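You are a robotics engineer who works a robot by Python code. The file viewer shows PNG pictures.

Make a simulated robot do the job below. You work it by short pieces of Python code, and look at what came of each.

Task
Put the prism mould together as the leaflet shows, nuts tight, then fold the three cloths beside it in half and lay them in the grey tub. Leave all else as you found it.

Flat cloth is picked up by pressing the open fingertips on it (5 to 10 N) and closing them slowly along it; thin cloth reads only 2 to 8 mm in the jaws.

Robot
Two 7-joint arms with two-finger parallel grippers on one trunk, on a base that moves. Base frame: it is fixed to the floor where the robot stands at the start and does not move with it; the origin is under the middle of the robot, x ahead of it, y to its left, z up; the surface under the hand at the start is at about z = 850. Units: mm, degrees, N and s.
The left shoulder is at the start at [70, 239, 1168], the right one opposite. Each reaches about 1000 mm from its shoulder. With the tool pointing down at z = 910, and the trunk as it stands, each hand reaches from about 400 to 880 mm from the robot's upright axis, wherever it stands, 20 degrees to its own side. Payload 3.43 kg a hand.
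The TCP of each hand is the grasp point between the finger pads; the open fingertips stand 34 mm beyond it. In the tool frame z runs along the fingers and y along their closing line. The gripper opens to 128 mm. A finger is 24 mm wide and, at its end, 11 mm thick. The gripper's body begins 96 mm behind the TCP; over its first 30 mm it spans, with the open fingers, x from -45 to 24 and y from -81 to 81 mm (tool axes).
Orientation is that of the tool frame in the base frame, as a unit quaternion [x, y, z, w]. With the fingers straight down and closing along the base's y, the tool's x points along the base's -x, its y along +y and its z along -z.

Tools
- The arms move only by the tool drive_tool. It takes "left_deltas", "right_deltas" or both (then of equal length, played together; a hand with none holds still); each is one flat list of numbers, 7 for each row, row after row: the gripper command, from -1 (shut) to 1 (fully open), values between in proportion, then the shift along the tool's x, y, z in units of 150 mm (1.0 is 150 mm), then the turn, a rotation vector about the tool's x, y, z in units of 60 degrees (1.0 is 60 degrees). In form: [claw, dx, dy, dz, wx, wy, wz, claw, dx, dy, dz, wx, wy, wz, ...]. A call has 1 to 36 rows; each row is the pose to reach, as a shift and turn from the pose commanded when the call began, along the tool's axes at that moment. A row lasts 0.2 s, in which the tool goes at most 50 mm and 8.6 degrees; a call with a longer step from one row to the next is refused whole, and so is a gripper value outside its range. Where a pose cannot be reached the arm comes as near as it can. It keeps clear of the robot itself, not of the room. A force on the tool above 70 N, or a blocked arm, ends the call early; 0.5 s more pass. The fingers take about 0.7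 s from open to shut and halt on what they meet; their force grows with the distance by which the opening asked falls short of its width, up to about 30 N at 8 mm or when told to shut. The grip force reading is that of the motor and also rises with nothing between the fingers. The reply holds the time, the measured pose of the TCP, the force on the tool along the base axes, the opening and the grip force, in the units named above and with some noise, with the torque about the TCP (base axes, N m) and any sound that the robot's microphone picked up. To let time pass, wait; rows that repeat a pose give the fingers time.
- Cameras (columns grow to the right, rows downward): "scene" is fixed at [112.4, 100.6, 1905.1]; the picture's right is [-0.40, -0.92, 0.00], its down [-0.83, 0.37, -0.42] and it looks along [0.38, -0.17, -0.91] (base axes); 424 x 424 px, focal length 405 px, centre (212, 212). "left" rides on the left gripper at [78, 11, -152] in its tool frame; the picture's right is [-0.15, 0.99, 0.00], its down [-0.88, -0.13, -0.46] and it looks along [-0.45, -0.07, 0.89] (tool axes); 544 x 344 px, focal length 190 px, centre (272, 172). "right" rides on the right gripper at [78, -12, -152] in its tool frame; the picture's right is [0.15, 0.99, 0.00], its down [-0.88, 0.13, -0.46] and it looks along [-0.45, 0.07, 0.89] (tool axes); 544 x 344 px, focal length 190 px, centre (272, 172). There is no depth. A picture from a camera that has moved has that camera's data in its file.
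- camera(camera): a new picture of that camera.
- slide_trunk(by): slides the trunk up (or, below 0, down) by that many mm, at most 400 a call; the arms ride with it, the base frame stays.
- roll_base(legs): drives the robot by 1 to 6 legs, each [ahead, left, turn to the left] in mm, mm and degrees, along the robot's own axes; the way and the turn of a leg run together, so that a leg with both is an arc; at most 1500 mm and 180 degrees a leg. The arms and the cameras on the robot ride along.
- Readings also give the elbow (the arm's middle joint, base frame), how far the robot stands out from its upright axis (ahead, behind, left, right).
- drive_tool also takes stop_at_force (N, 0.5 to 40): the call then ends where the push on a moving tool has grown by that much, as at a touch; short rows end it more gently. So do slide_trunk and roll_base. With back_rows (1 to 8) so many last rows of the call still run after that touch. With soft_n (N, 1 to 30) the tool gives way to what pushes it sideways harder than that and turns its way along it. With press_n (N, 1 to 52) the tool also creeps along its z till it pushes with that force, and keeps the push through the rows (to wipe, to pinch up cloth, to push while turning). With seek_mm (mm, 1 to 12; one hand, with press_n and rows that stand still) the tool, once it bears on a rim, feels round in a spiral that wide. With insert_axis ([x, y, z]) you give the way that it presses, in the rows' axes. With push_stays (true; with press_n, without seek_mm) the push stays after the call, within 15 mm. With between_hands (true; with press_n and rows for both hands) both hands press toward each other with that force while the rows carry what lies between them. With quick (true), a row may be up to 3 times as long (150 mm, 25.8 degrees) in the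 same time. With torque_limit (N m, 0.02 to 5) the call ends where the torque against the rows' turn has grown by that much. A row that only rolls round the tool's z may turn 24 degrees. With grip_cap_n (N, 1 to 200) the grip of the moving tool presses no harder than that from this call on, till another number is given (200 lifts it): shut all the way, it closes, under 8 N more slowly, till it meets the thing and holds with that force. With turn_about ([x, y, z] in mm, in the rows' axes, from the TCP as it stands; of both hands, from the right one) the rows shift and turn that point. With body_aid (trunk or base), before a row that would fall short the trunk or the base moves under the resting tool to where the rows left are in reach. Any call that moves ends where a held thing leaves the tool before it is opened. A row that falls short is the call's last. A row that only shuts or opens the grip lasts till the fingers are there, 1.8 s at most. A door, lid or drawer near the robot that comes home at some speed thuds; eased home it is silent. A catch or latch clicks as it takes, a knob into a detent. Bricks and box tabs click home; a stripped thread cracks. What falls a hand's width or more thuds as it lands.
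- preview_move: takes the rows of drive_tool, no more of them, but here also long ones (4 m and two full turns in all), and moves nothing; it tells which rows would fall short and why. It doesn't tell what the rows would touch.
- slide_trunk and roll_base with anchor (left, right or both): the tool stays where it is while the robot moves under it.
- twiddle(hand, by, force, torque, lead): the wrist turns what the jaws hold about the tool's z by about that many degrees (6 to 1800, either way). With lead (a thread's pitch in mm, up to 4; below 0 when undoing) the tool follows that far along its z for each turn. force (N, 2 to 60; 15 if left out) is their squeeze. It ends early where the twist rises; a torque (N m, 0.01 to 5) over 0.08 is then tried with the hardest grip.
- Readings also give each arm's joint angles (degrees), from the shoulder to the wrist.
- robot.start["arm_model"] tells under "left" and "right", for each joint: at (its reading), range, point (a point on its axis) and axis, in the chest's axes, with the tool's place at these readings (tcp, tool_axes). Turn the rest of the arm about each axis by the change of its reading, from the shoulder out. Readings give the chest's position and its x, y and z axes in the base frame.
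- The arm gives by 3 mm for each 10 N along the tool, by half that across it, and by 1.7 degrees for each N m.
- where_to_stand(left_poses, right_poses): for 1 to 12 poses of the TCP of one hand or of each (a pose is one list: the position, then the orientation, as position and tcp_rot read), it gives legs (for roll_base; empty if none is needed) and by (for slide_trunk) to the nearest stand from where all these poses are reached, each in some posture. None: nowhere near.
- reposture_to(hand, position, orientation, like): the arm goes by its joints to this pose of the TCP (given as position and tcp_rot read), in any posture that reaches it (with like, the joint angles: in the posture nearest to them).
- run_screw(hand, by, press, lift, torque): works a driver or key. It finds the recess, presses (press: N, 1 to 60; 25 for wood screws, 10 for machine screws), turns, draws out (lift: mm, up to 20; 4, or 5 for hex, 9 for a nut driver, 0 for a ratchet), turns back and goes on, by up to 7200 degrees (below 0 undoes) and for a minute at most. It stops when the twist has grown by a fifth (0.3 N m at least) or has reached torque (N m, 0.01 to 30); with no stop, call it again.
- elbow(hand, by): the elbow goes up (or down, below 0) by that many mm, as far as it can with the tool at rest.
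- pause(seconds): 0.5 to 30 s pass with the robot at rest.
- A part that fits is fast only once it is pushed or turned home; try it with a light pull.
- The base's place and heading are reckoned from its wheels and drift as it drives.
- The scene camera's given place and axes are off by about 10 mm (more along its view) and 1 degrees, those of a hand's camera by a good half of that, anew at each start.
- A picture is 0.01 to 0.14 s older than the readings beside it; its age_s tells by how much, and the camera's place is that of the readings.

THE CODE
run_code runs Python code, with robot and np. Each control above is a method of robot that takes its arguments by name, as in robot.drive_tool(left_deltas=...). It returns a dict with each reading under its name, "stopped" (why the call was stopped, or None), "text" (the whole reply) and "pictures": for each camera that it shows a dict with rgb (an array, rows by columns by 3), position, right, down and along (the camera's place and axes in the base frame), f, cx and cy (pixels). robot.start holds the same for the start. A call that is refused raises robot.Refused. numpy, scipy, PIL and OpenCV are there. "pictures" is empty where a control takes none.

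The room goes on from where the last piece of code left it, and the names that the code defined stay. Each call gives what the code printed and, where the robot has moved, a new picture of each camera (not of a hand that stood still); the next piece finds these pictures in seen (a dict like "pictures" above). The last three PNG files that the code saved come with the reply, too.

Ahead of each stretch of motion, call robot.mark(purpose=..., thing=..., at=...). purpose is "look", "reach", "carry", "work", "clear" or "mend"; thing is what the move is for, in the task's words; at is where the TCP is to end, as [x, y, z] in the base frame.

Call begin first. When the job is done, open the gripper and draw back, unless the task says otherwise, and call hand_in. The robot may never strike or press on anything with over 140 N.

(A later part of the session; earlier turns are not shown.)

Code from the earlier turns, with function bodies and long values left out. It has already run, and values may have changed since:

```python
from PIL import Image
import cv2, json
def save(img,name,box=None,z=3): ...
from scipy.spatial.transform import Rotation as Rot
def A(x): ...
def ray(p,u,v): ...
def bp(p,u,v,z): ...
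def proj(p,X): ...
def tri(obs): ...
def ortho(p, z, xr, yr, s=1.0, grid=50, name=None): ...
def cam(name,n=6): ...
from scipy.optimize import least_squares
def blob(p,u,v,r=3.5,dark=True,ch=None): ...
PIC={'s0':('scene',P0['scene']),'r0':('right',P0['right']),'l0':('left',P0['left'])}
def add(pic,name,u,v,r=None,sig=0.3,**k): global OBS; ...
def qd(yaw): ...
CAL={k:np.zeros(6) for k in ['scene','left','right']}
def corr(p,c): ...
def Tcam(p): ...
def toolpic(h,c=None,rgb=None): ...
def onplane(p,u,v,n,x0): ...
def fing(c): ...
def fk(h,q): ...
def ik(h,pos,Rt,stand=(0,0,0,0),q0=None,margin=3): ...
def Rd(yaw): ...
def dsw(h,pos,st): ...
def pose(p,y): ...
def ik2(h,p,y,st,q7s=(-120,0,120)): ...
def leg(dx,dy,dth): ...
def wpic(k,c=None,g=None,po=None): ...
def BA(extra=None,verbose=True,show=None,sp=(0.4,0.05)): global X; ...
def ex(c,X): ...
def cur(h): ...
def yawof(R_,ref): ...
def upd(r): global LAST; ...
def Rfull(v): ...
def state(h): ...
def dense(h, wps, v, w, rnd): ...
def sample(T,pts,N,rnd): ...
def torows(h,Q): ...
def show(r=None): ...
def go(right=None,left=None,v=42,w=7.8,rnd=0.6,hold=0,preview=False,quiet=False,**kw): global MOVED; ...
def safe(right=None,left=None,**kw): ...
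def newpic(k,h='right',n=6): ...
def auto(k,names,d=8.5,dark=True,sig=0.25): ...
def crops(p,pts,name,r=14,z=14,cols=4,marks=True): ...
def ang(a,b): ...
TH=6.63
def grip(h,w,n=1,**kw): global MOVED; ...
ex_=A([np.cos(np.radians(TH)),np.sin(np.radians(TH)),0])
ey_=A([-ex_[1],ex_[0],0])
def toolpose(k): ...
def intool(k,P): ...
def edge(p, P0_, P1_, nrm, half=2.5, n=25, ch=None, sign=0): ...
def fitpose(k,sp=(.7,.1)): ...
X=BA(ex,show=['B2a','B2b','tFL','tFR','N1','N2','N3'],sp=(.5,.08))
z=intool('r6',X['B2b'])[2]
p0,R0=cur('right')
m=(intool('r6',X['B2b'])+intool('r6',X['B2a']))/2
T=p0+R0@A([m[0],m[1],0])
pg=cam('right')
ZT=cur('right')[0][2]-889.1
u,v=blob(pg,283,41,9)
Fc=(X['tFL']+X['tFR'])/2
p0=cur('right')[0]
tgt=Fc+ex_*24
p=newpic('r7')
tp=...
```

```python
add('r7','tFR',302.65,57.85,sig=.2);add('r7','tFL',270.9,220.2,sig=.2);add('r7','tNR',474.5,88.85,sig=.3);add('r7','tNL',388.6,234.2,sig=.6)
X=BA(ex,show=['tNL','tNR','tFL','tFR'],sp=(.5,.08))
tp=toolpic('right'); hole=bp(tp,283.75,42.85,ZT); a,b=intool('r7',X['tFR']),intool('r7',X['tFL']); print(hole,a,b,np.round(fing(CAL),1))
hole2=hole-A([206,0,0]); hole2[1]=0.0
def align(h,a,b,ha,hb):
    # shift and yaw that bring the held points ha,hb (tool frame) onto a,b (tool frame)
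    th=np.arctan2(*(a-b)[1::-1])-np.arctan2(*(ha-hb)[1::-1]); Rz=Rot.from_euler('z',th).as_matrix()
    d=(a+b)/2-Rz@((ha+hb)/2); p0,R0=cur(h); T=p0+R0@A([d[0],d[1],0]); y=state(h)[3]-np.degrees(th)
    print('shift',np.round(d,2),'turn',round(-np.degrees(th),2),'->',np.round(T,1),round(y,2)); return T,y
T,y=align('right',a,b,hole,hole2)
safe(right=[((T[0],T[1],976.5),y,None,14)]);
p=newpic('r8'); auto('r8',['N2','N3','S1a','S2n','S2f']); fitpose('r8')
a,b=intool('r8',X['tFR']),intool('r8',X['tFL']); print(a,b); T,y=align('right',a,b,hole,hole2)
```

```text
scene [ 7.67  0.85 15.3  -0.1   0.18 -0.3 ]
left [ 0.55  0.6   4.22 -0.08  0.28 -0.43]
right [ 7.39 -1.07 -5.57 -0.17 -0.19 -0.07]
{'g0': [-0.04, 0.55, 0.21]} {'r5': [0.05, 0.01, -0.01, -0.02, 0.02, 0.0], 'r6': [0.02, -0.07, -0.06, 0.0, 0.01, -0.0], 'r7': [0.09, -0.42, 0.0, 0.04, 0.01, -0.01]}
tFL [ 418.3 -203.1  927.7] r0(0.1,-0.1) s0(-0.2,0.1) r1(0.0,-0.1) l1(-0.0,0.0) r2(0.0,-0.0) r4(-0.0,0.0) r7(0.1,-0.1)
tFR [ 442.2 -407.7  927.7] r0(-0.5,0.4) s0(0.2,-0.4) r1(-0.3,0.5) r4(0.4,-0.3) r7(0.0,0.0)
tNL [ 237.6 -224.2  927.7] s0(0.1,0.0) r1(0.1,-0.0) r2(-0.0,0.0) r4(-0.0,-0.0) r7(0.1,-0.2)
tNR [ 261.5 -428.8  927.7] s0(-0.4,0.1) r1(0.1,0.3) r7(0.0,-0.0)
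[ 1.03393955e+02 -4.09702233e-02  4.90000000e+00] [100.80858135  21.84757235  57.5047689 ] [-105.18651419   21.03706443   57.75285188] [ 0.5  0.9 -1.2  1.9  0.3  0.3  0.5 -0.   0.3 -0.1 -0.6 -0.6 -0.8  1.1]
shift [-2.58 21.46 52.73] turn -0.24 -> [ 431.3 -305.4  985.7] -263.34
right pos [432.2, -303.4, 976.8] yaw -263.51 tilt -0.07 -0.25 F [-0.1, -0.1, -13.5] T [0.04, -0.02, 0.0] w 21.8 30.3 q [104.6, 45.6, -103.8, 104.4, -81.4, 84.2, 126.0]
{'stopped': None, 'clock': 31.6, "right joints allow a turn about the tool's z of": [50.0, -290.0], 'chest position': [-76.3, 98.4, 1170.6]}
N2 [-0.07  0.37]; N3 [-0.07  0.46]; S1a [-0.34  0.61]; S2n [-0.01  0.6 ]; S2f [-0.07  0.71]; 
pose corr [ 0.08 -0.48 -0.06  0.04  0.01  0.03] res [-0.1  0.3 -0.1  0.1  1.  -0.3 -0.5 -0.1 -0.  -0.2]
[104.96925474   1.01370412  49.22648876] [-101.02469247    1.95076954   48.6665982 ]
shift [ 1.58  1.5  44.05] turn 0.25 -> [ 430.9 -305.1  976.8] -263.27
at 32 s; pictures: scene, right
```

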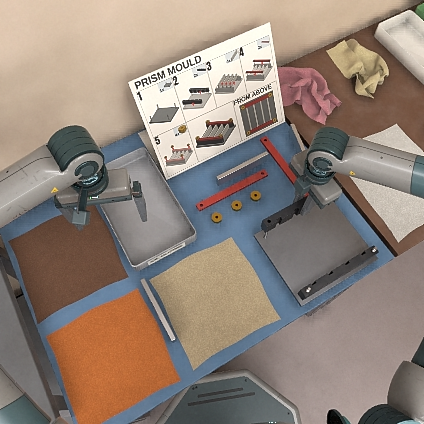

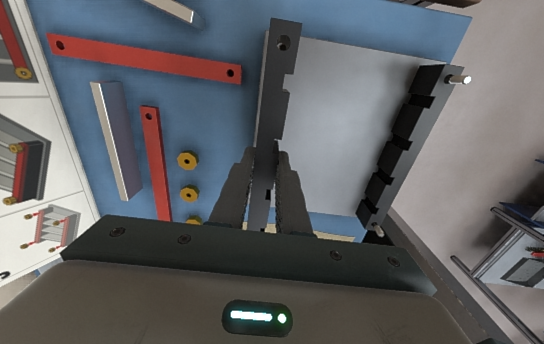

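```python
go(right=[((T[0],T[1],974),y,None,1.5)],rnd=0)
s=state('right'); print(s[:2]-T[:2],s[3]-y)
if np.linalg.norm(s[:2]-T[:2])<0.9 and abs(s[3]-y)<0.25:
    go(right=[((T[0],T[1],972.5),y,None,1.5),((T[0],T[1],966),None,None,3),((T[0],T[1],905),None,None,5)],rnd=0,stop_at_force=12);
```

```text
right pos [430.6, -304.9, 973.8] yaw -263.51 tilt -0.08 -0.09 F [-0.1, 0.1, -13.3] T [-0.03, 0.0, 0.0] w 21.8 30.1 q [104.3, 45.9, -103.9, 104.7, -81.7, 84.0, 126.0]
{'stopped': None, 'clock': 32.6, "right joints allow a turn about the tool's z of": [50.0, -290.0], 'chest position': [-76.3, 98.3, 1170.6]}
[-0.28348544  0.23824867] -0.24910143253327988
right pos [431.2, -304.2, 950.4] yaw -263.03 tilt -0.98 0.10 F [-0.1, 3.1, -14.8] T [-0.3, -0.06, 0.01] w 21.8 29.8 q [102.2, 45.5, -104.5, 104.9, -84.0, 82.8, 126.3]
{'stopped': "stopped in row 9 (right hand): the force on the tool changed by as much as was asked; the commanded pose now lies on the row's line, as far along as the tool got", 'clock': 34.9, "right joints allow a turn about the tool's z of": [50.0, -290.0], 'chest position': [-76.1, 98.8, 1170.4], 'stopped in row 9 (right hand)': "the force on the tool changed by as much as was asked; the commanded pose now lies on the row's line, as far along as the tool got"}
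at 35 s; pictures: scene, right
```

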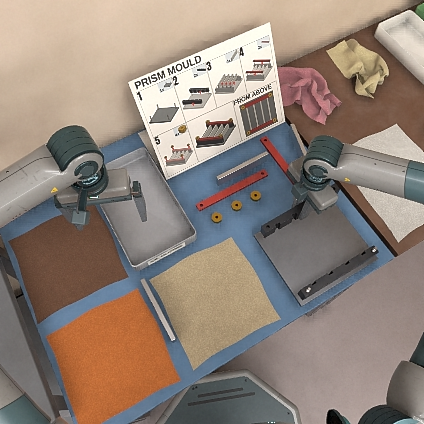

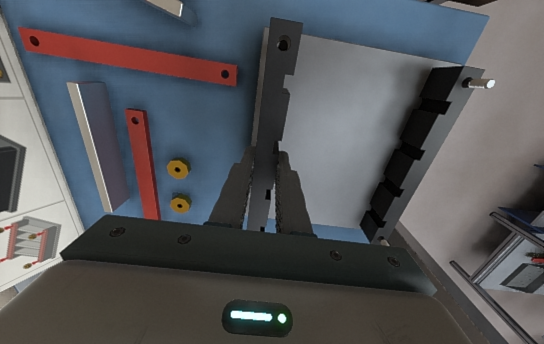

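```python
p=newpic('r9'); auto('r9',['N2','N3','S1a','S2n','S2f']); fitpose('r9')
print(intool('r9',X['tFR']),intool('r9',X['tFL']))
t,Rt=toolpose('r9'); print(t,Rot.from_matrix(Rt@Rd(yawof(Rt,-263)).T).as_rotvec(degrees=True),yawof(Rt,-263))
def side(pics,box,z,name):
    Image.fromarray(np.hstack([np.array(Image.fromarray(np.clip((q/255.)**.55*255,0,255).astype(np.uint8)).crop(box).resize(((box[2]-box[0])*z,(box[3]-box[1])*z),Image.BICUBIC)) for q in pics])).save(name)
side([PIC['r8'][1]['rgb'],p['rgb']],(235,5,325,240),6,'a.png')
s=cam('scene'); save(s['rgb'],'b.png',(240,170,400,320),8)
```

```text
N2 [-0.04  0.44]; N3 [-0.11  0.41]; S1a [-0.57  0.64]; S2n [-0.15  0.69]; S2f [0.04 0.64]; 
pose corr [ 0.18 -0.45 -0.11  0.04  0.01  0.01] res [-0.4 -0.  -0.1  0.3  1.8 -0.4 -0.  -0.3 -0.3  0.2]
[104.05334877   0.6495247   24.33266815] [-101.91393843   -0.31770514   20.9802175 ]
[ 430.25697274 -303.96977413  950.33962418] [-9.21493648e-01 -8.79800952e-03 -8.17966198e-04] -263.0766826077855
at 35 s; pictures: a.png, b.png
```

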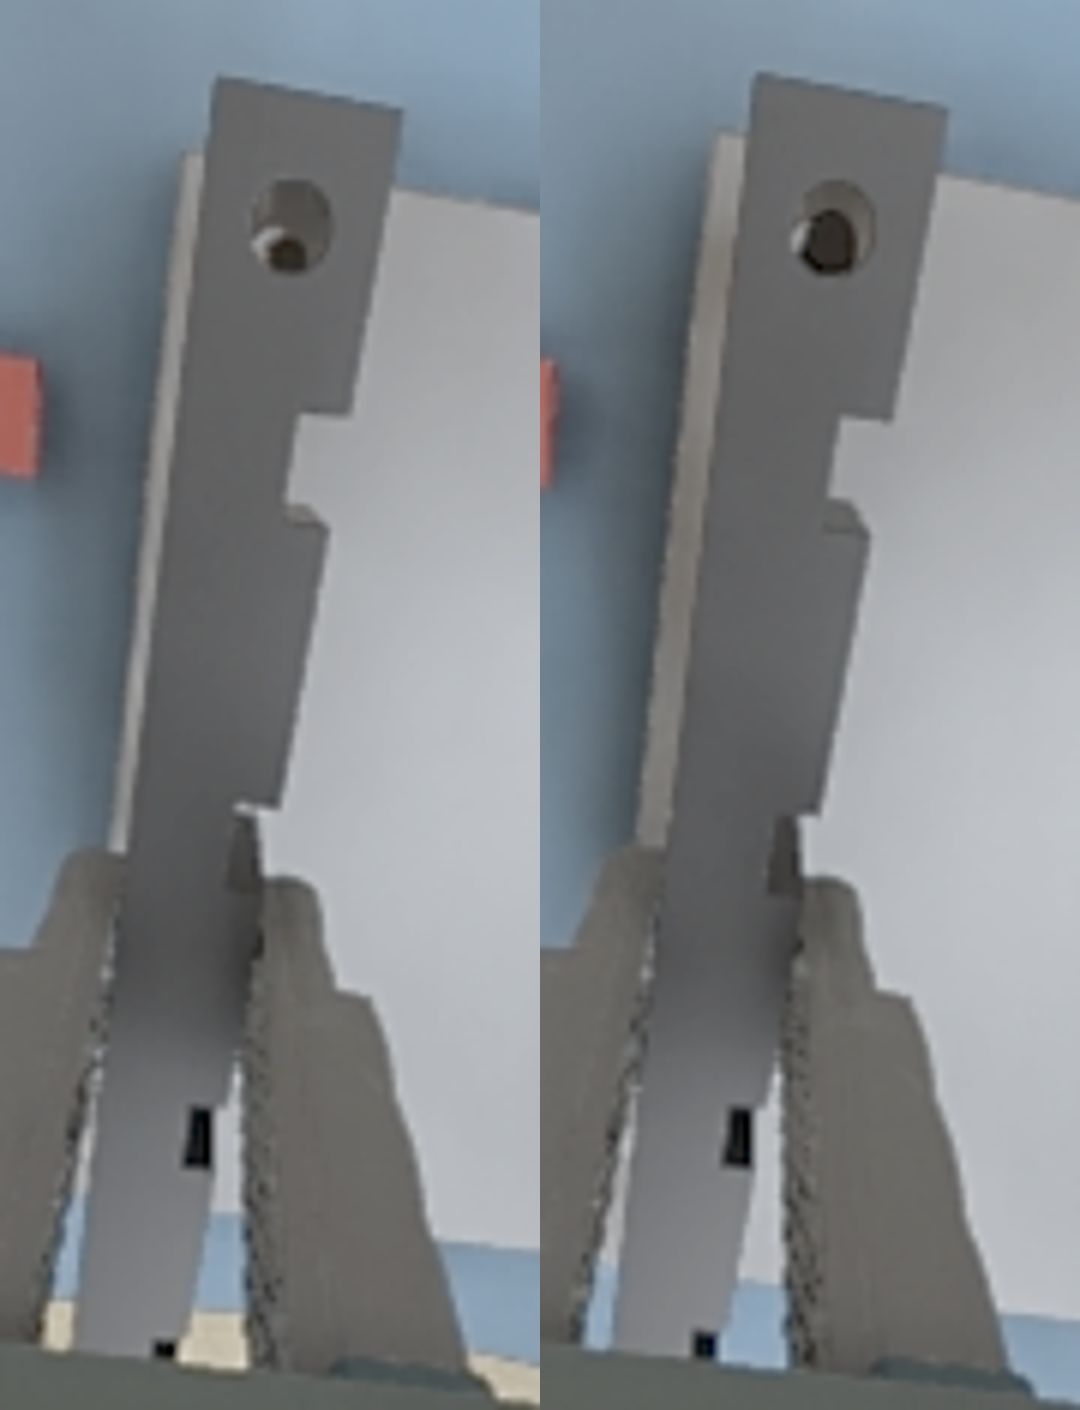

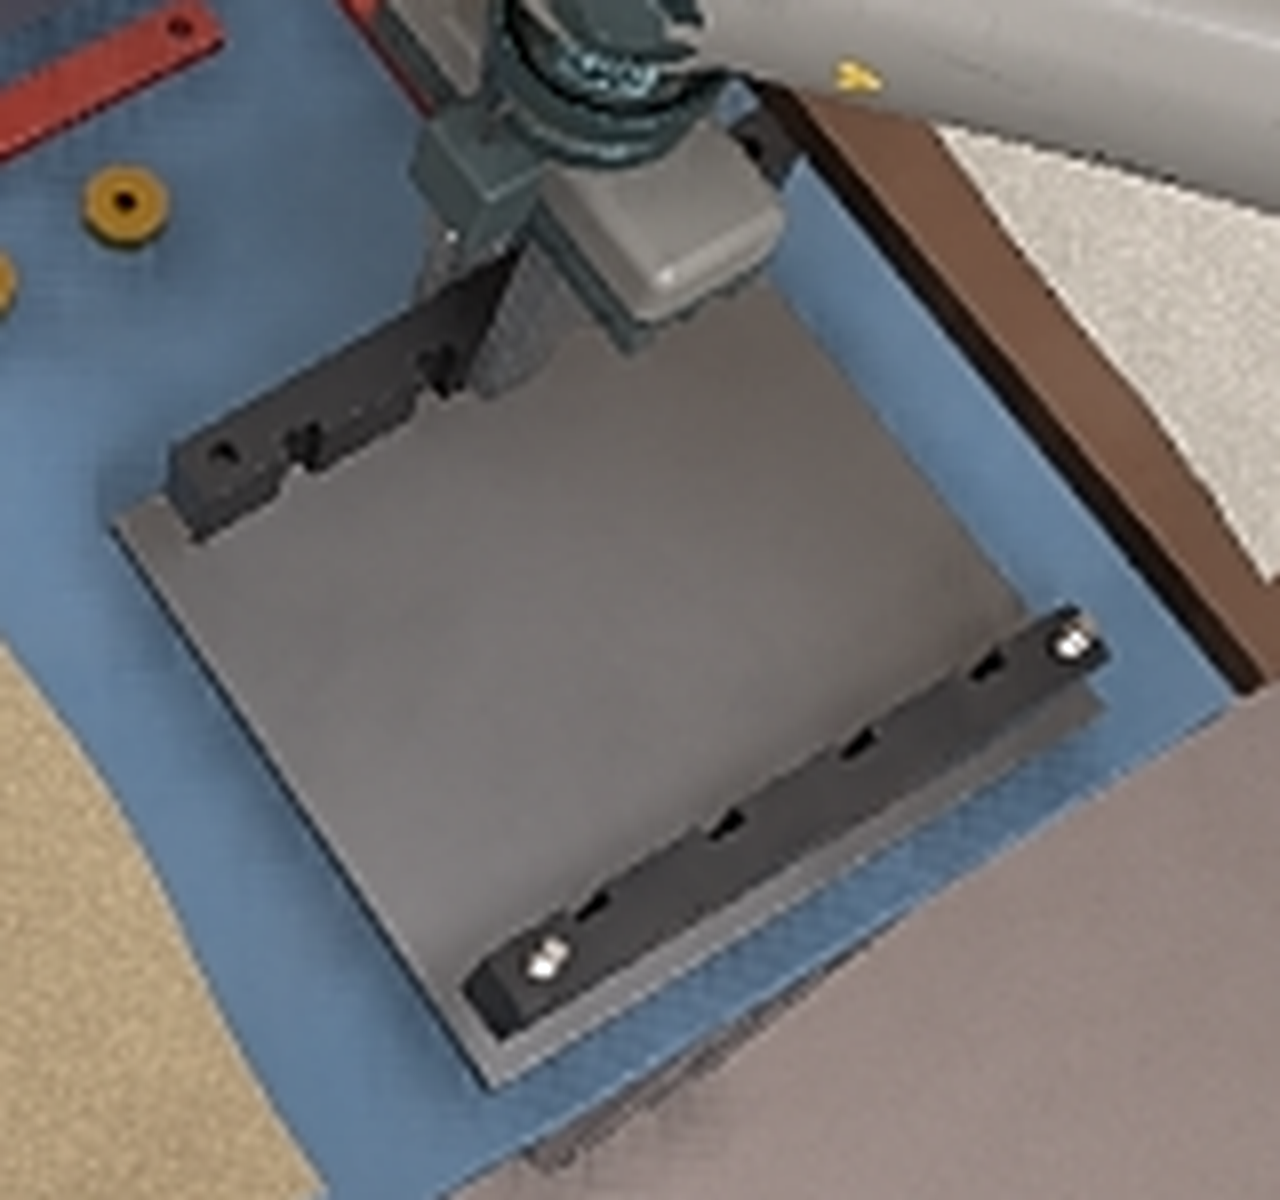

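```python
tp=toolpic('right')
pa=A([(217,77),(402,110),(351,414),(298,413),(279,807),(190,1108),(160,1343)])/6+A([235,5])
pb=A([(217,72),(408,109),(353,422),(301,416),(279,815),(190,1108),(160,1332)])/6+A([235,5])
Pa=A([bp(tp,u,v,ZT) for u,v in pa])
def f(x): return (proj(tp,Rot.from_euler('y',x[0],degrees=True).apply(Pa-A([0,0,20]))+A([x[1],x[3],20+x[2]]))-pb).ravel()
s=least_squares(f,np.zeros(4)); print(s.x,np.round(s.fun,1))
Rb=Rt@Rot.from_euler('y',s.x[0],degrees=True).as_matrix(); print('bar axis in base',Rb[:,0], np.degrees(np.arcsin(Rb[2,0])))
ctr=A([s.x[1]+0.4,s.x[3],20+s.x[2]]); print('bar middle',t+Rt@ctr,'studs middle',(X['tFL']+X['tFR'])/2)
```

```text
[2.55066406 0.08097575 0.06732662 0.10228981] [-0.   0.2 -0.  -0.3  0.1 -0.3 -0.2  0.5  0.1 -0.1  0.1 -0.   0.2  0.1]
bar axis in base [ 0.12039921 -0.99088245  0.06046485] 3.466495205325897
bar middle [ 430.21647741 -304.78223986  930.28276356] studs middle [ 430.22467534 -305.41590803  927.70350591]
at 35 s; pictures: none, as the robot has not moved
```

```python
robot.mark(purpose='mend',thing='second end bar: level it on the studs and lower it',at=[431,-305.6,909])
s=state('right'); tl=(s[4]+3.1,s[5]+0.3)
go(right=[((s[0],s[1]-1.4,s[2]-0.5),s[3],None,0.8,tl),((s[0],s[1]-1.4,905),s[3],None,4,tl)],rnd=0,w=1.2,stop_at_force=12);
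```

```text
right pos [431.1, -306.2, 910.2] yaw -263.11 tilt 3.46 0.45 F [0.2, -2.4, -5.7] T [0.08, 0.06, 0.02] w 22.0 30.1 q [97.3, 46.9, -104.0, 103.1, -84.4, 78.4, 123.2]
{'stopped': None, 'clock': 38.1, "right joints allow a turn about the tool's z of": [50.0, -290.0], 'chest position': [-77.2, 98.7, 1170.9]}
at 38 s; pictures: scene, right
```

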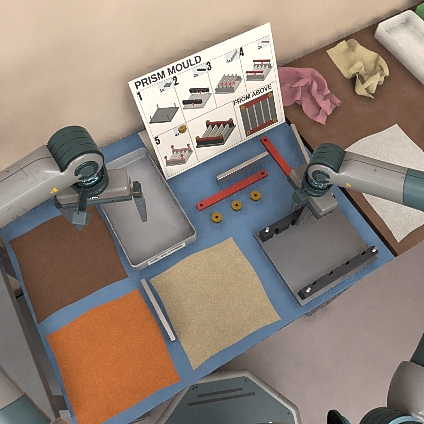

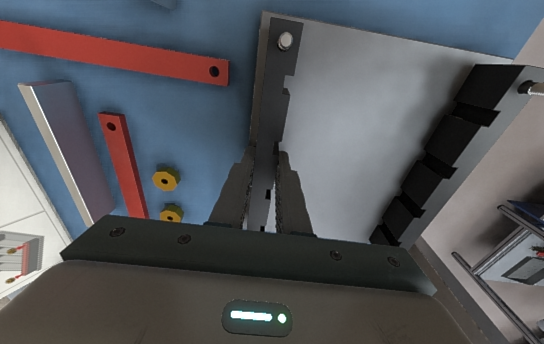

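```python
def orthoR(p,z,c,yaw,hx,hy,s=5,name=None,gamma=1,grid=10):
    # view in a turned frame: up = direction yaw, left = yaw+90
    e1=A([np.cos(np.radians(yaw)),np.sin(np.radians(yaw)),0]); e2=A([-e1[1],e1[0],0])
    a=hx-(np.arange(int(2*hx*s))+.5)/s; b=hy-(np.arange(int(2*hy*s))+.5)/s
    B_,A_=np.meshgrid(b,a); P=A([c[0],c[1],z])+A_[...,None]*e1+B_[...,None]*e2
    uv=proj(p,P).astype(np.float32); im=cv2.remap(p['rgb'],uv[...,0]-.5,uv[...,1]-.5,cv2.INTER_CUBIC)
    im=np.ascontiguousarray(((im/255.)**gamma*255).astype(np.uint8))
    if grid:
        for t in np.arange(-(hx//grid)*grid,hx+1,grid):
            r=int((hx-t)*s); cv2.line(im,(0,r),(8,r),(0,255,0),1); cv2.putText(im,'%d'%t,(9,r+4),0,.35,(255,255,0),1)
        for t in np.arange(-(hy//grid)*grid,hy+1,grid):
            r=int((hy-t)*s); cv2.line(im,(r,0),(r,8),(0,255,0),1); cv2.putText(im,'%d'%t,(r-8,20),0,.35,(255,255,0),1)
    if name: Image.fromarray(im).save(name)
    return im
ZP=889.6
Image.fromarray(np.hstack([orthoR(wpic(k),ZP,(635.5,-239),96.5,100,22,6) for k in['r7','r8','r9','r0','l0','s1']])).save('a.png')
Image.fromarray(np.hstack([orthoR(wpic(k),ZP,(624,-425),-7,100,22,6) for k in['r7','r4','r5','l0','l1','s1']])).save('b.png')
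Mc=(X['tFL']+X['tFR']+X['tNL']+X['tNR'])/4
orthoR(wpic('r7'),904,Mc-ex_*91,TH,25,125,6,'c.png',.6);
```

```text
at 38 s; pictures: a.png, b.png, c.png
```

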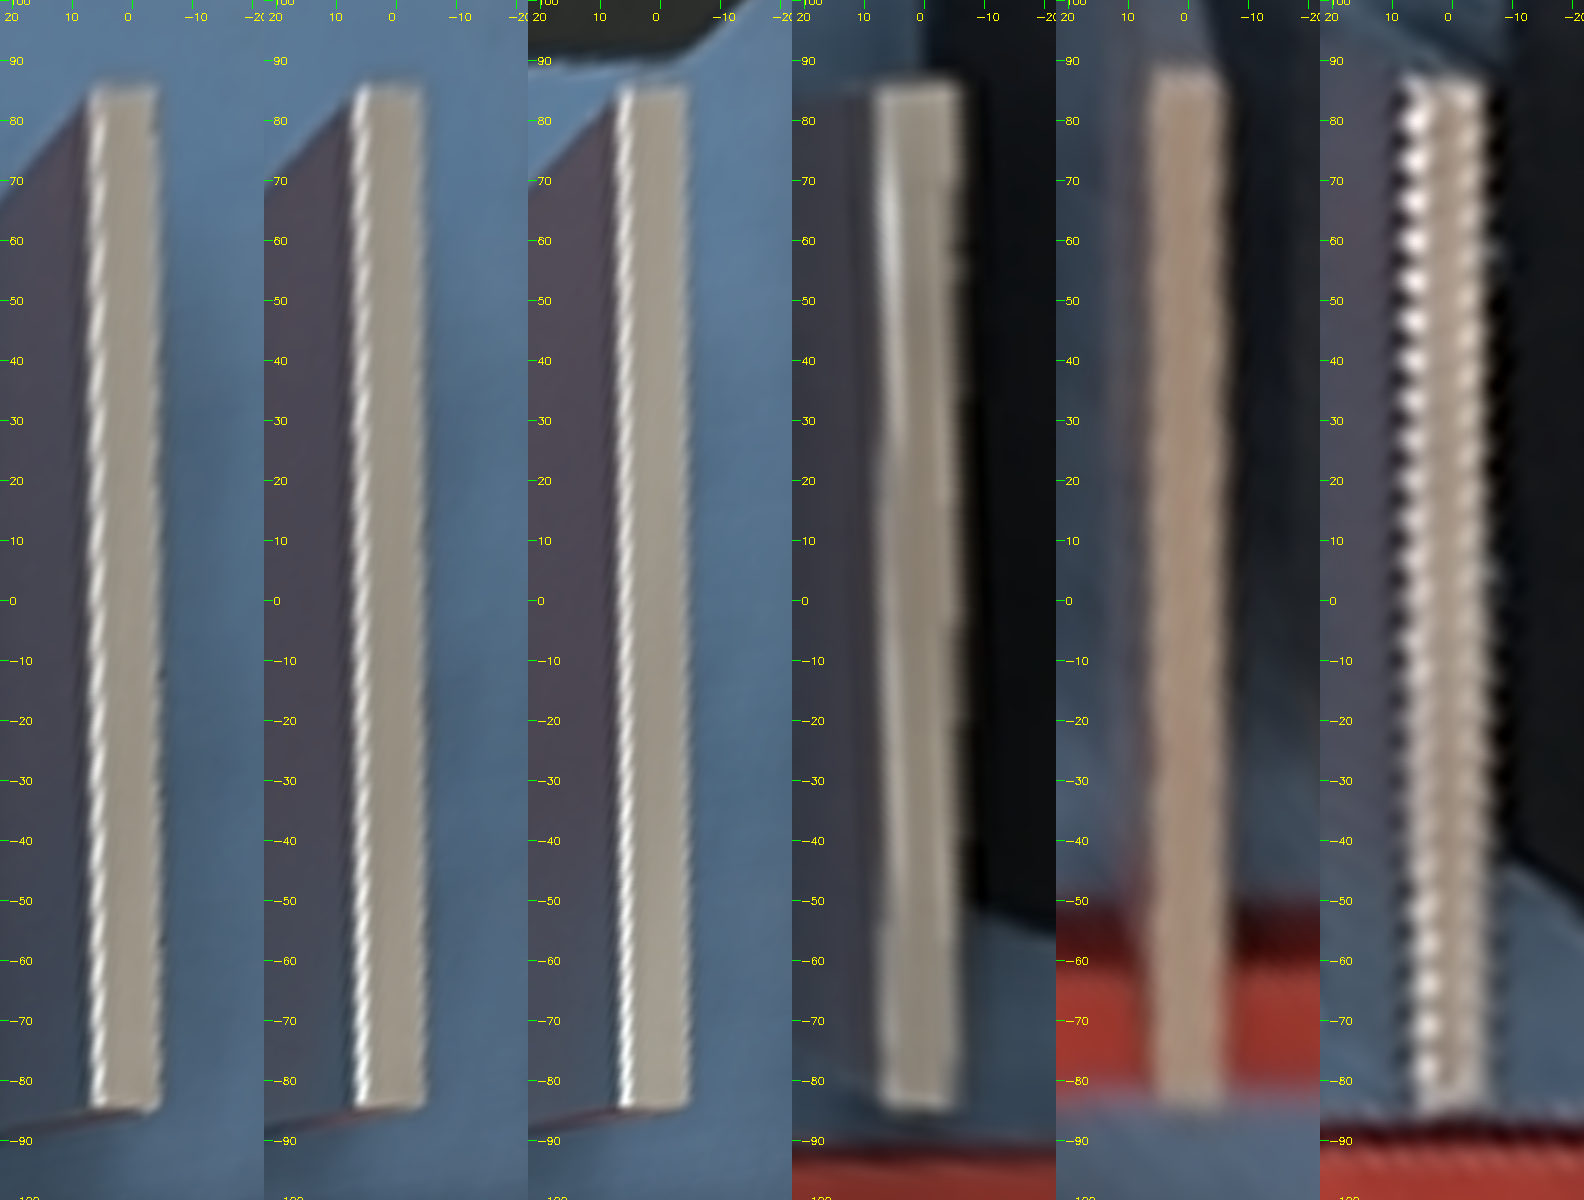

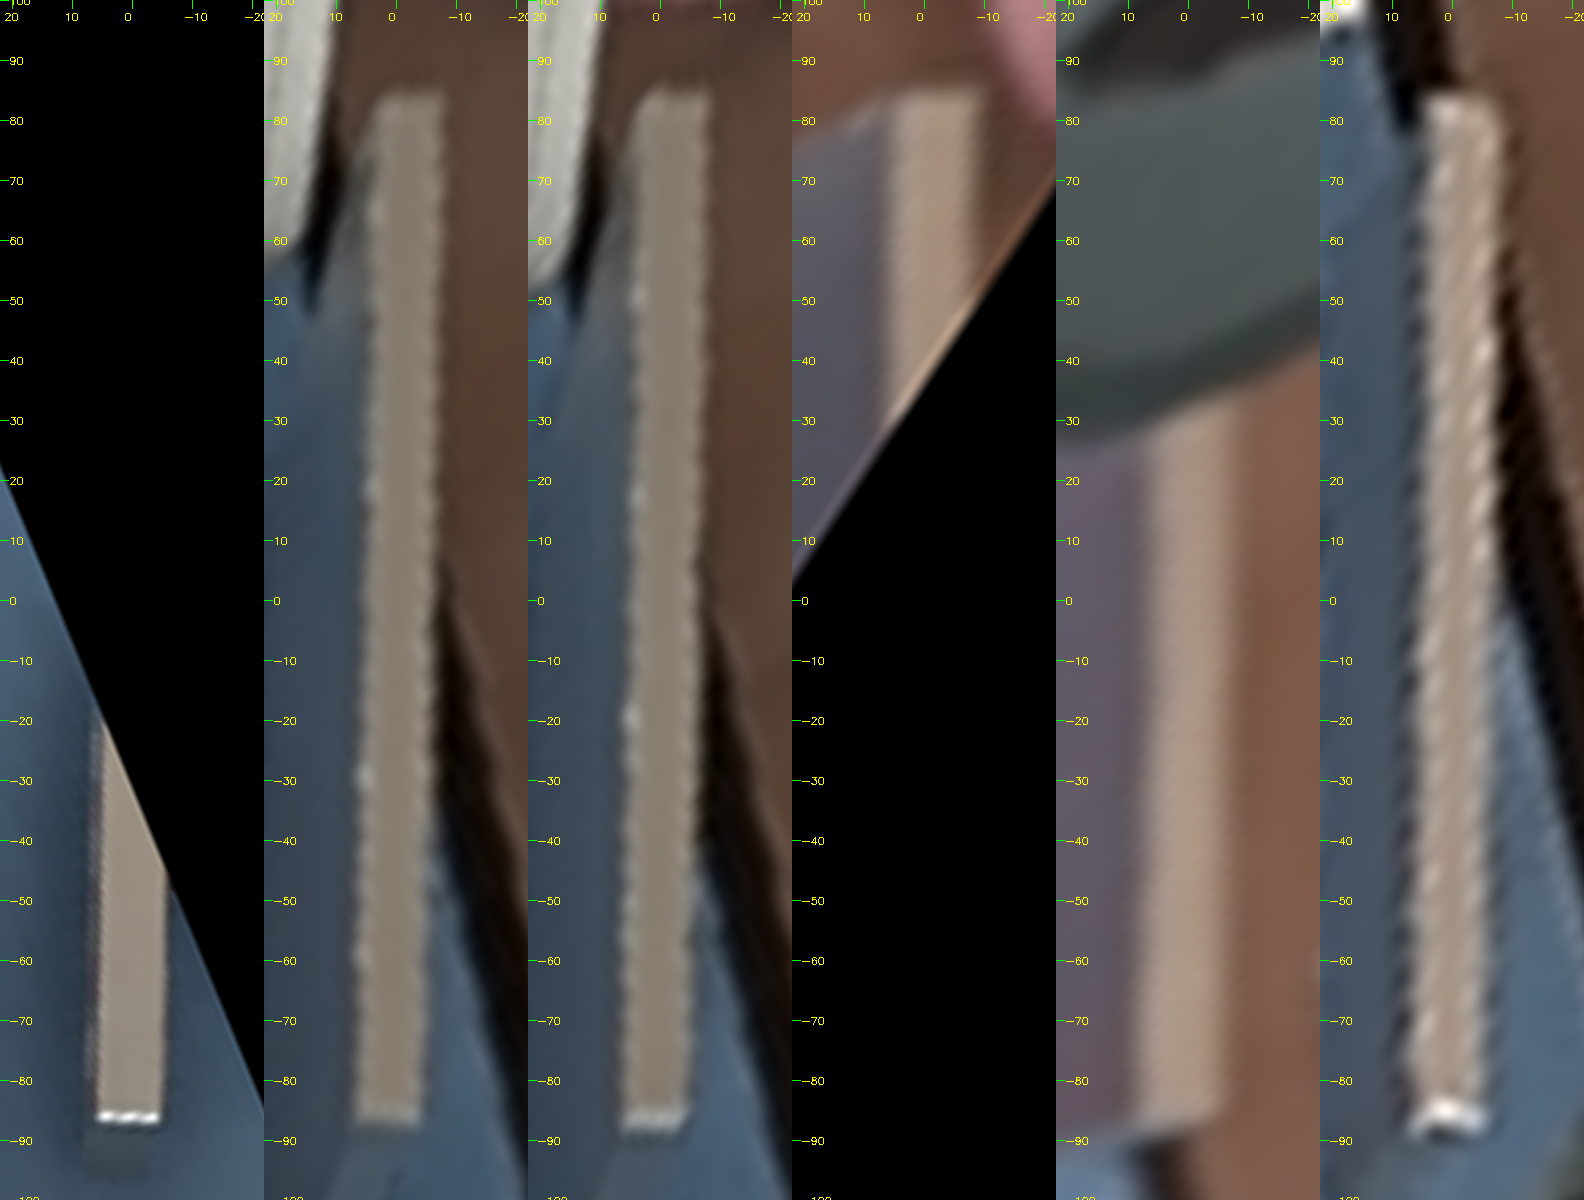

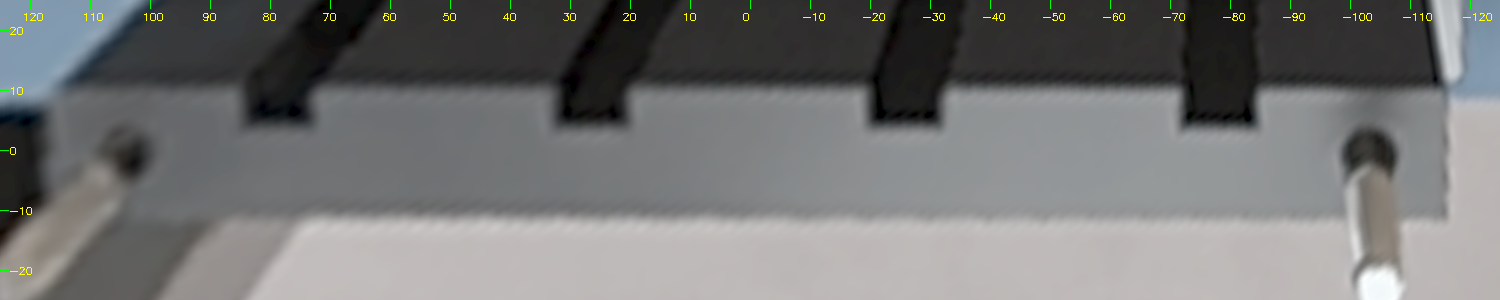

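```python
p0=cur('right')[0]
robot.mark(purpose='clear',thing='second end bar',at=[p0[0],p0[1],955])
grip('right',36)
robot.mark(purpose='reach',thing='first plate of the prism mould',at=[634.7,-238.6,898])
safe(right=[((p0[0],p0[1],958),TH-270,None,25),((600,-250,962),-263.5,30),((634.7,-238.6,936),None,30,25)]);
p=newpic('r10'); auto('r10',['N2','N3','S1a','S2n','S2f']); fitpose('r10')
orthoR(wpic('r10'),ZP,(634.65,-238.6),96.5,100,30,6,'a.png');
```

```text
right pos [431.4, -305.7, 910.0] yaw -262.94 tilt 3.46 0.46 F [-0.9, 0.0, 0.8] T [0.0, -0.16, 0.0] w 35.8 0.1 q [97.2, 46.8, -103.9, 103.0, -84.3, 78.5, 123.1]
{'stopped': None, 'clock': 39.6, "right joints allow a turn about the tool's z of": [50.0, -290.0], 'chest position': [-77.2, 99.0, 1170.7]}
right pos [634.5, -238.6, 932.7] yaw -263.51 tilt -0.42 0.22 F [0.2, 0.3, 0.6] T [-0.07, 0.04, 0.0] w 29.9 0.1 q [94.4, 16.0, -100.3, 54.8, -81.7, 85.0, 106.8]
{'stopped': None, 'clock': 42.7, "right joints allow a turn about the tool's z of": [70.0, -270.0], 'chest position': [-76.6, 99.9, 1170.7]}
N2 [-0.05  0.39]; N3 [-0.02  0.5 ]; S1a [-0.22  0.42]; S2n [-0.22  0.62]; S2f [-0.14  0.62]; 
pose corr [ 0.1  -0.4  -0.02  0.04  0.01  0.  ] res [-0.2  0.1 -0.4 -0.3  0.4  0.2  0.  -0.2  0.1 -0. ]
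at 43 s; pictures: scene, right, a.png
```

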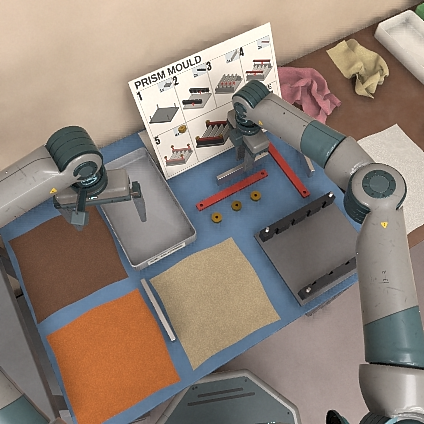

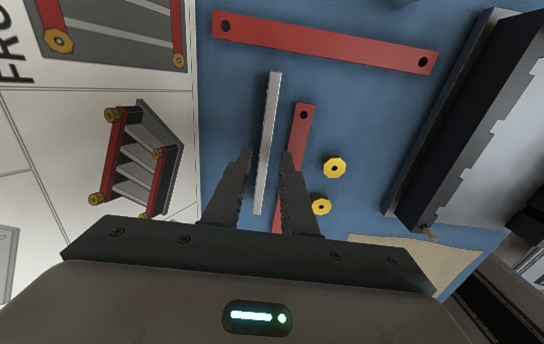

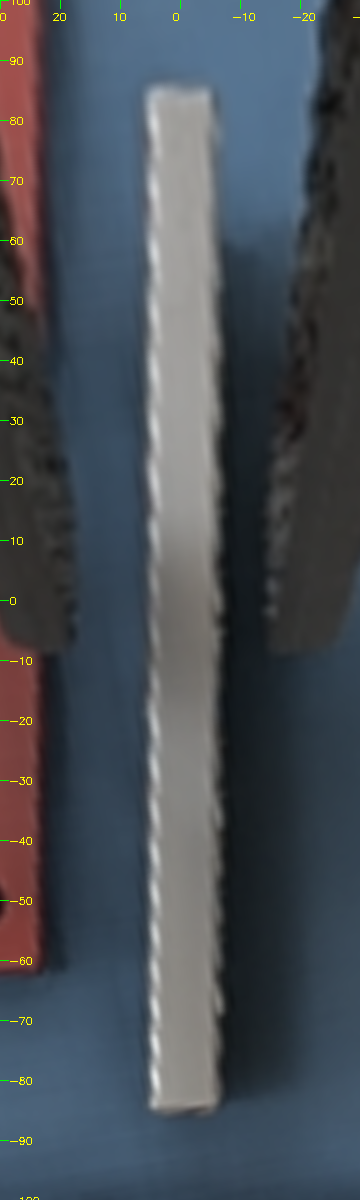

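```python
safe(right=[((634.9,-238.4,897),-263.5,None,18)],rnd=.4);
grip('right',0); pg=cam('right'); ZT=cur('right')[0][2]-ZP
G={i:Mc+ey_*o for i,o in zip((1,2,3,4),(78,26,-26,-78))}
g=G[3]; robot.mark(purpose='carry',thing='first plate into its grooves',at=[g[0],g[1],911])
p0=cur('right')[0]; t=g+ey_*16
safe(right=[((p0[0],p0[1],935),None,None,20),((p0[0]-40,p0[1]-12,992),-250),((450,-295,995),TH-185),((t[0]+10,t[1],988),TH-180),((t[0],t[1],960),None,None,22)]);
```

```text
right pos [635.9, -238.7, 896.2] yaw -263.51 tilt 0.16 0.01 F [-0.7, -0.7, 0.5] T [0.13, -0.14, 0.01] w 29.9 0.2 q [91.5, 15.8, -100.7, 54.0, -82.8, 82.3, 106.4]
{'stopped': None, 'clock': 43.8, "right joints allow a turn about the tool's z of": [70.0, -270.0], 'chest position': [-76.5, 99.9, 1170.7]}
right pos [635.5, -238.4, 895.9] yaw -263.51 tilt -0.07 -0.25 F [-0.8, 0.0, 0.7] T [0.24, -0.05, -0.03] w 11.9 29.7 q [91.6, 16.0, -100.8, 54.8, -83.0, 81.9, 106.9]
{'stopped': None, 'clock': 44.8, "right joints allow a turn about the tool's z of": [70.0, -270.0], 'chest position': [-76.4, 100.0, 1170.6]}
right pos [340.8, -326.8, 960.2] yaw -173.35 tilt 0.46 -0.09 F [0.2, -0.1, -6.3] T [0.02, 0.03, 0.0] w 11.9 29.5 q [99.7, 58.0, -97.9, 119.5, -85.4, 87.4, 39.7]
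{'stopped': None, 'clock': 49.9, "right joints allow a turn about the tool's z of": [130.0, -210.0], 'chest position': [-77.5, 98.7, 1170.5]}
at 50 s; pictures: scene, right
```

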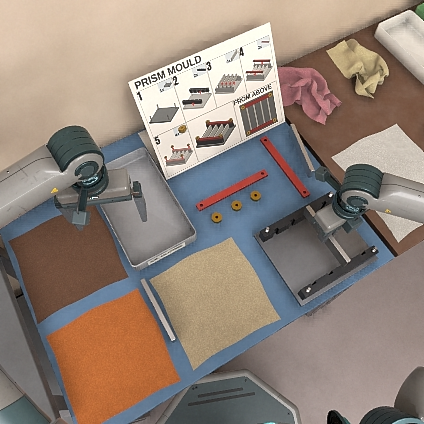

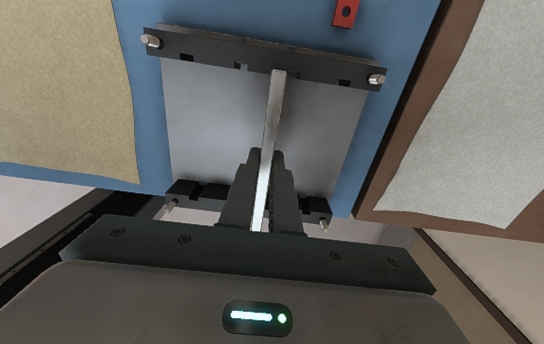

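```python
p=newpic('r11',n=10); auto('r11',['S2n'])
crops(p,{n:X[n] for n in ['tFR','tFL','tNR','tNL']},'a.png')
Image.fromarray(np.vstack([orthoR(p,904,Mc+ex_*91,TH,20,125,6.4,None,.6),orthoR(p,904,Mc-ex_*91,TH,20,125,6.4,None,.6)])).save('b.png')
def toolortho(h,rgb,z,hx=100,hy=15,s=7,c=(0,0),gamma=1):
    # up = tool +x, right = tool +y
    return orthoR(toolpic(h,rgb=rgb),z,c,0,hx,hy,s,None,gamma,grid=5)
Image.fromarray(np.hstack([toolortho('right',q,ZT) for q in(pg['rgb'],p['rgb'])])).save('c.png'); print(ZT)
```

```text
S2n [-0.24  0.03]; 
6.2999999999999545
at 50 s; pictures: a.png, b.png, c.png
```

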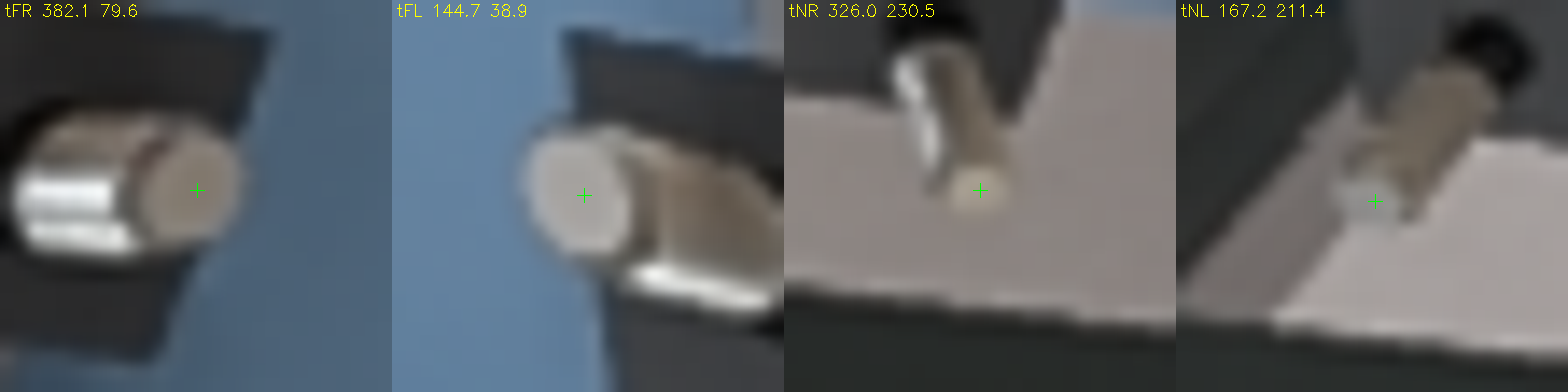

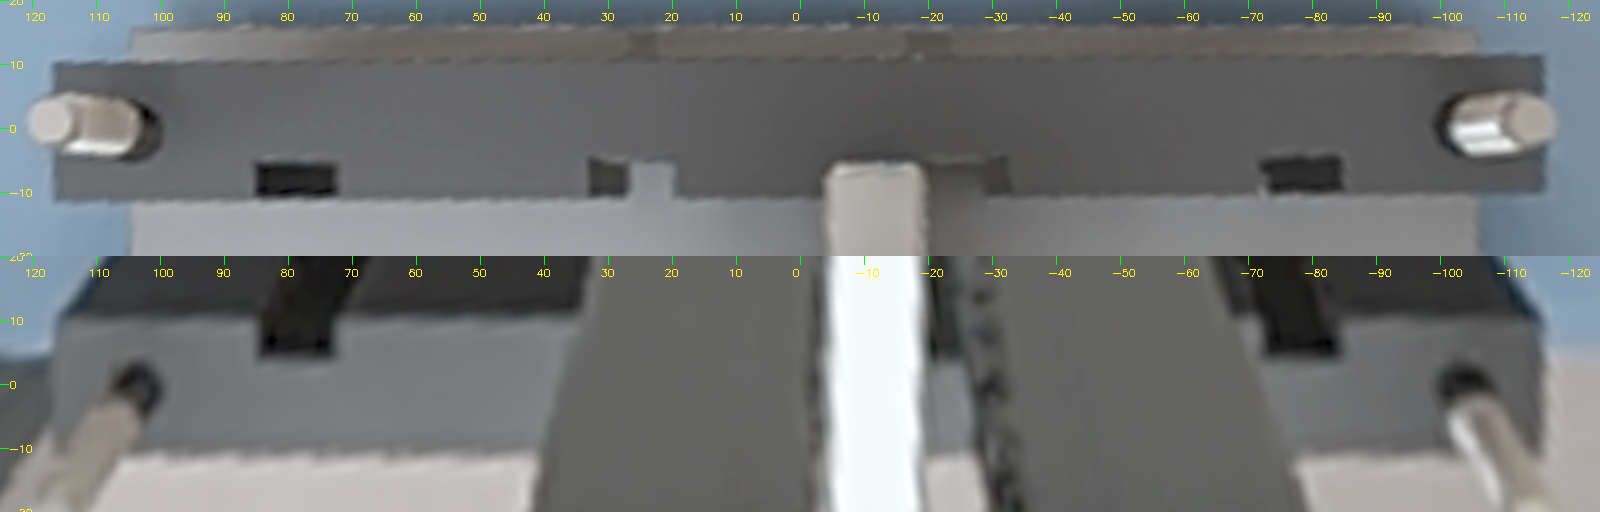

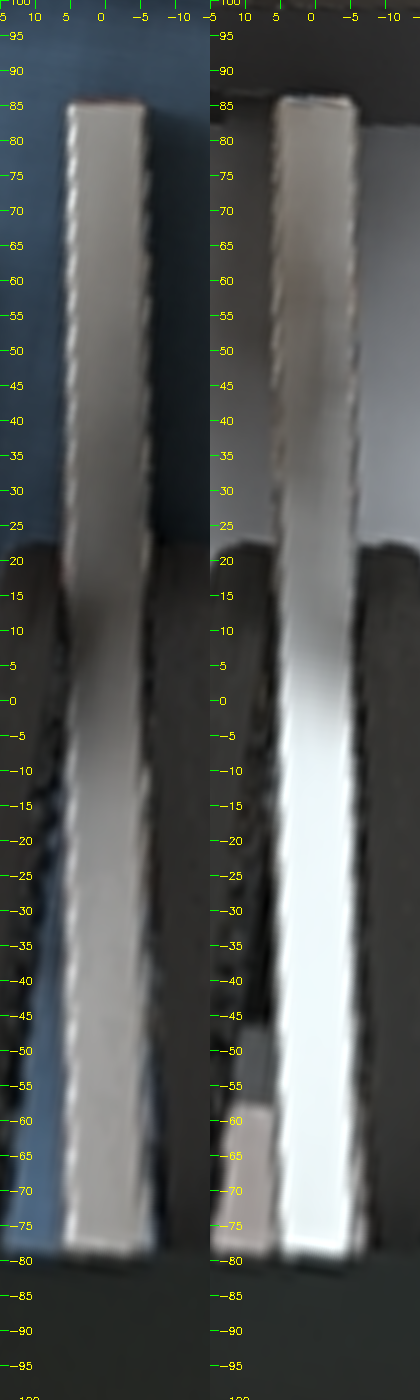

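```python
add('r11','tFR',381.6,79.4,sig=.2);add('r11','tFL',144.4,38.8,sig=.2);add('r11','tNR',325.8,230.55,sig=.3);add('r11','tNL',166.8,211.4,sig=.4)
def aim(h,k,P,yaw,held):
    # told TCP position that brings the tool point `held` over P (as seen in picture k), tool upright
    t,Rt=toolpose(k); off=cur(h)[0]-t
    T=A(P)-Rd(yaw)@A(held)+off; return T
g=Mc-ex_*0.15+ey_*-26.05; T=aim('right','r11',g,TH-180,(0.7,-0.15,46)); y=TH-180; print(T)
def settle(h,T,y,z1,z2,tol=0.6,v=10):
    go(**{h:[((T[0],T[1],z1),y,None,v)]},rnd=.4)
    s=state(h); e=s[:2]-T[:2]; print('err',np.round(e,2),np.round(s[3:6]-A([y,0,0]),2))
    if np.linalg.norm(e)>tol or abs(s[3]-y)>.3 or np.abs(s[4:6]).max()>.35:
        go(**{h:[((T[0],T[1],z2),y,None,1.5)]},rnd=0)
        s=state(h); e=s[:2]-T[:2]; print('err',np.round(e,2),np.round(s[3:6]-A([y,0,0]),2))
    return np.linalg.norm(e)
settle('right',T,y,955,952.3)
p=newpic('r12',n=10)
Image.fromarray(np.vstack([orthoR(p,904,Mc+ex_*91,TH,20,125,6.4,None,.6),orthoR(p,904,Mc-ex_*91,TH,20,125,6.4,None,.6)])).save('b.png')
```

```text
[ 343.65250337 -341.93100746  973.73181247]
right pos [343.6, -341.7, 954.8] yaw -173.35 tilt -0.01 0.23 F [-0.1, 0.4, -5.7] T [-0.07, -0.01, -0.01] w 11.9 29.9 q [99.1, 58.8, -98.1, 117.9, -86.1, 87.5, 37.3]
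{'stopped': None, 'clock': 51.0, "right joints allow a turn about the tool's z of": [130.0, -210.0], 'chest position': [-77.5, 98.6, 1170.5]}
err [-0.05  0.23] [ 0.02 -0.01  0.23]
at 51 s; pictures: scene, right, b.png
```

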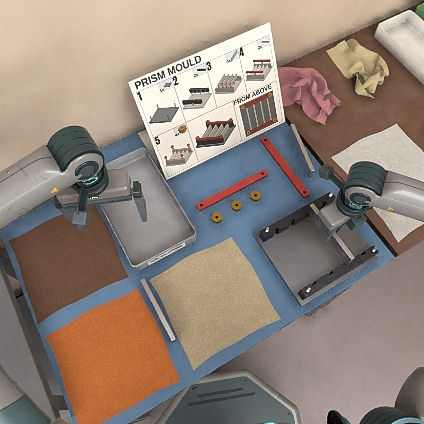

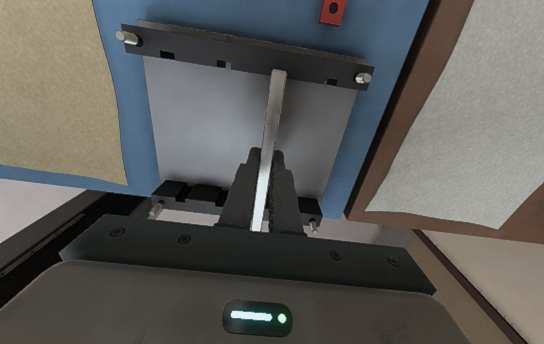

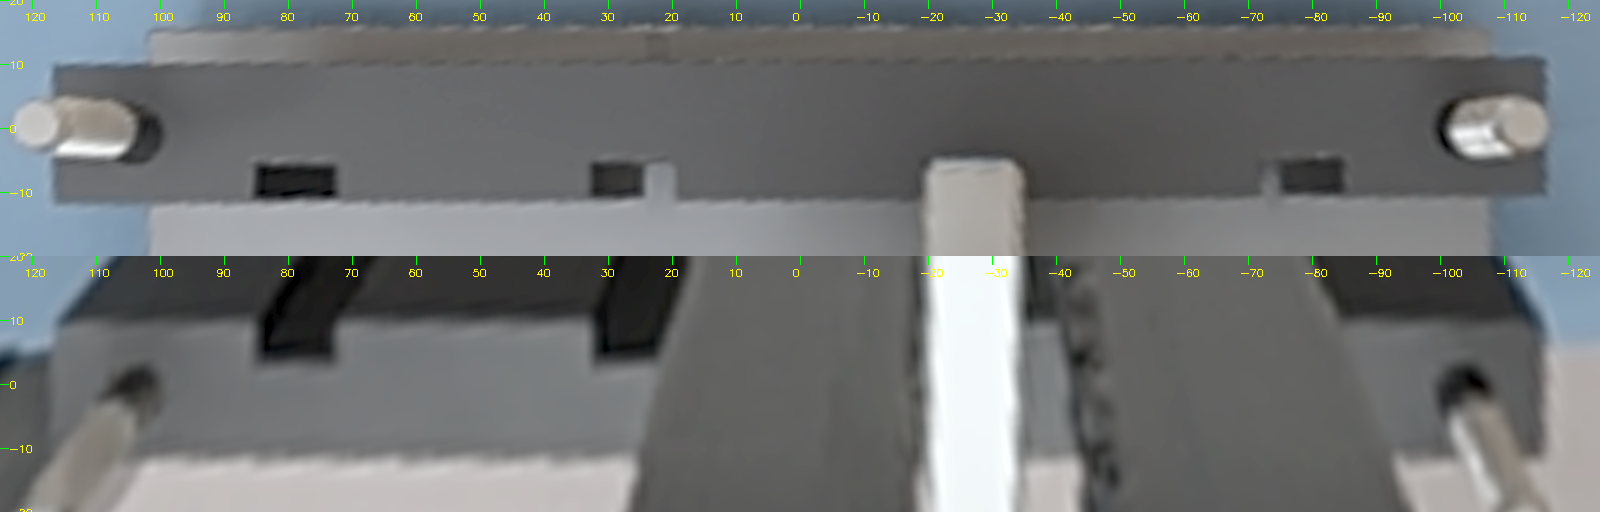

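```python
T=T+ex_*0.35
go(right=[((T[0],T[1],952),y,None,1.5),((T[0],T[1],945),None,None,2.5),((T[0],T[1],907),None,None,5)],rnd=0,stop_at_force=9);
```

```text
right pos [344.6, -342.0, 911.7] yaw -173.35 tilt -0.09 -0.35 F [0.2, 0.9, -4.4] T [-0.02, -0.13, 0.01] w 11.9 30.2 q [96.2, 58.7, -101.2, 118.0, -90.4, 83.1, 37.6]
{'stopped': "stopped in row 13 (right hand): the force on the tool changed by as much as was asked; the commanded pose now lies on the row's line, as far along as the tool got", 'clock': 54.5, "right joints allow a turn about the tool's z of": [130.0, -210.0], 'chest position': [-77.6, 98.7, 1168.4], 'stopped in row 13 (right hand)': "the force on the tool changed by as much as was asked; the commanded pose now lies on the row's line, as far along as the tool got"}
at 55 s; pictures: scene, right
```

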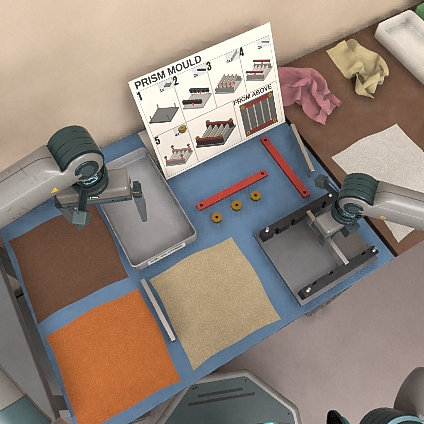

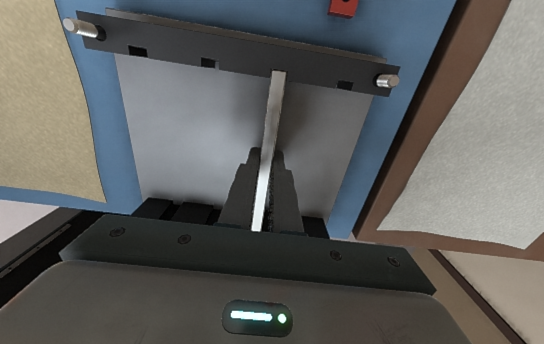

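```python
p0=cur('right')[0]
robot.mark(purpose='clear',thing='first plate',at=[p0[0],p0[1],975])
grip('right',26)
robot.mark(purpose='reach',thing='second plate of the prism mould',at=[622.6,-425.4,897])
safe(right=[((p0[0],p0[1],978),None,None,28),((560,-410,978),-188.2,30),((622.6,-425.4,936),None,30,25)]);
p=newpic('r13'); auto('r13',['S2f'])
orthoR(wpic('r13'),ZP,(622.6,-425.4),-8.2,100,30,6,'a.png');
```

```text
right pos [344.2, -341.1, 911.7] yaw -173.35 tilt -0.10 -0.24 F [0.2, 0.6, 1.1] T [-0.1, 0.03, -0.01] w 25.7 0.1 q [96.2, 58.6, -101.1, 118.1, -90.4, 83.1, 37.8]
{'stopped': None, 'clock': 55.3, "right joints allow a turn about the tool's z of": [130.0, -210.0], 'chest position': [-77.9, 99.0, 1168.6]}
right pos [623.3, -425.4, 935.5] yaw -188.14 tilt -0.23 0.02 F [-0.3, 0.1, 0.4] T [-0.02, -0.06, 0.01] w 28.8 0.1 q [93.0, 23.2, -98.4, 37.5, -82.8, 87.6, 7.3]
{'stopped': None, 'clock': 58.7, "right joints allow a turn about the tool's z of": [160.0, -170.0], 'chest position': [-76.6, 99.4, 1167.1]}
S2f [-0.05  0.43];
at 59 s; pictures: scene, right, a.png
```

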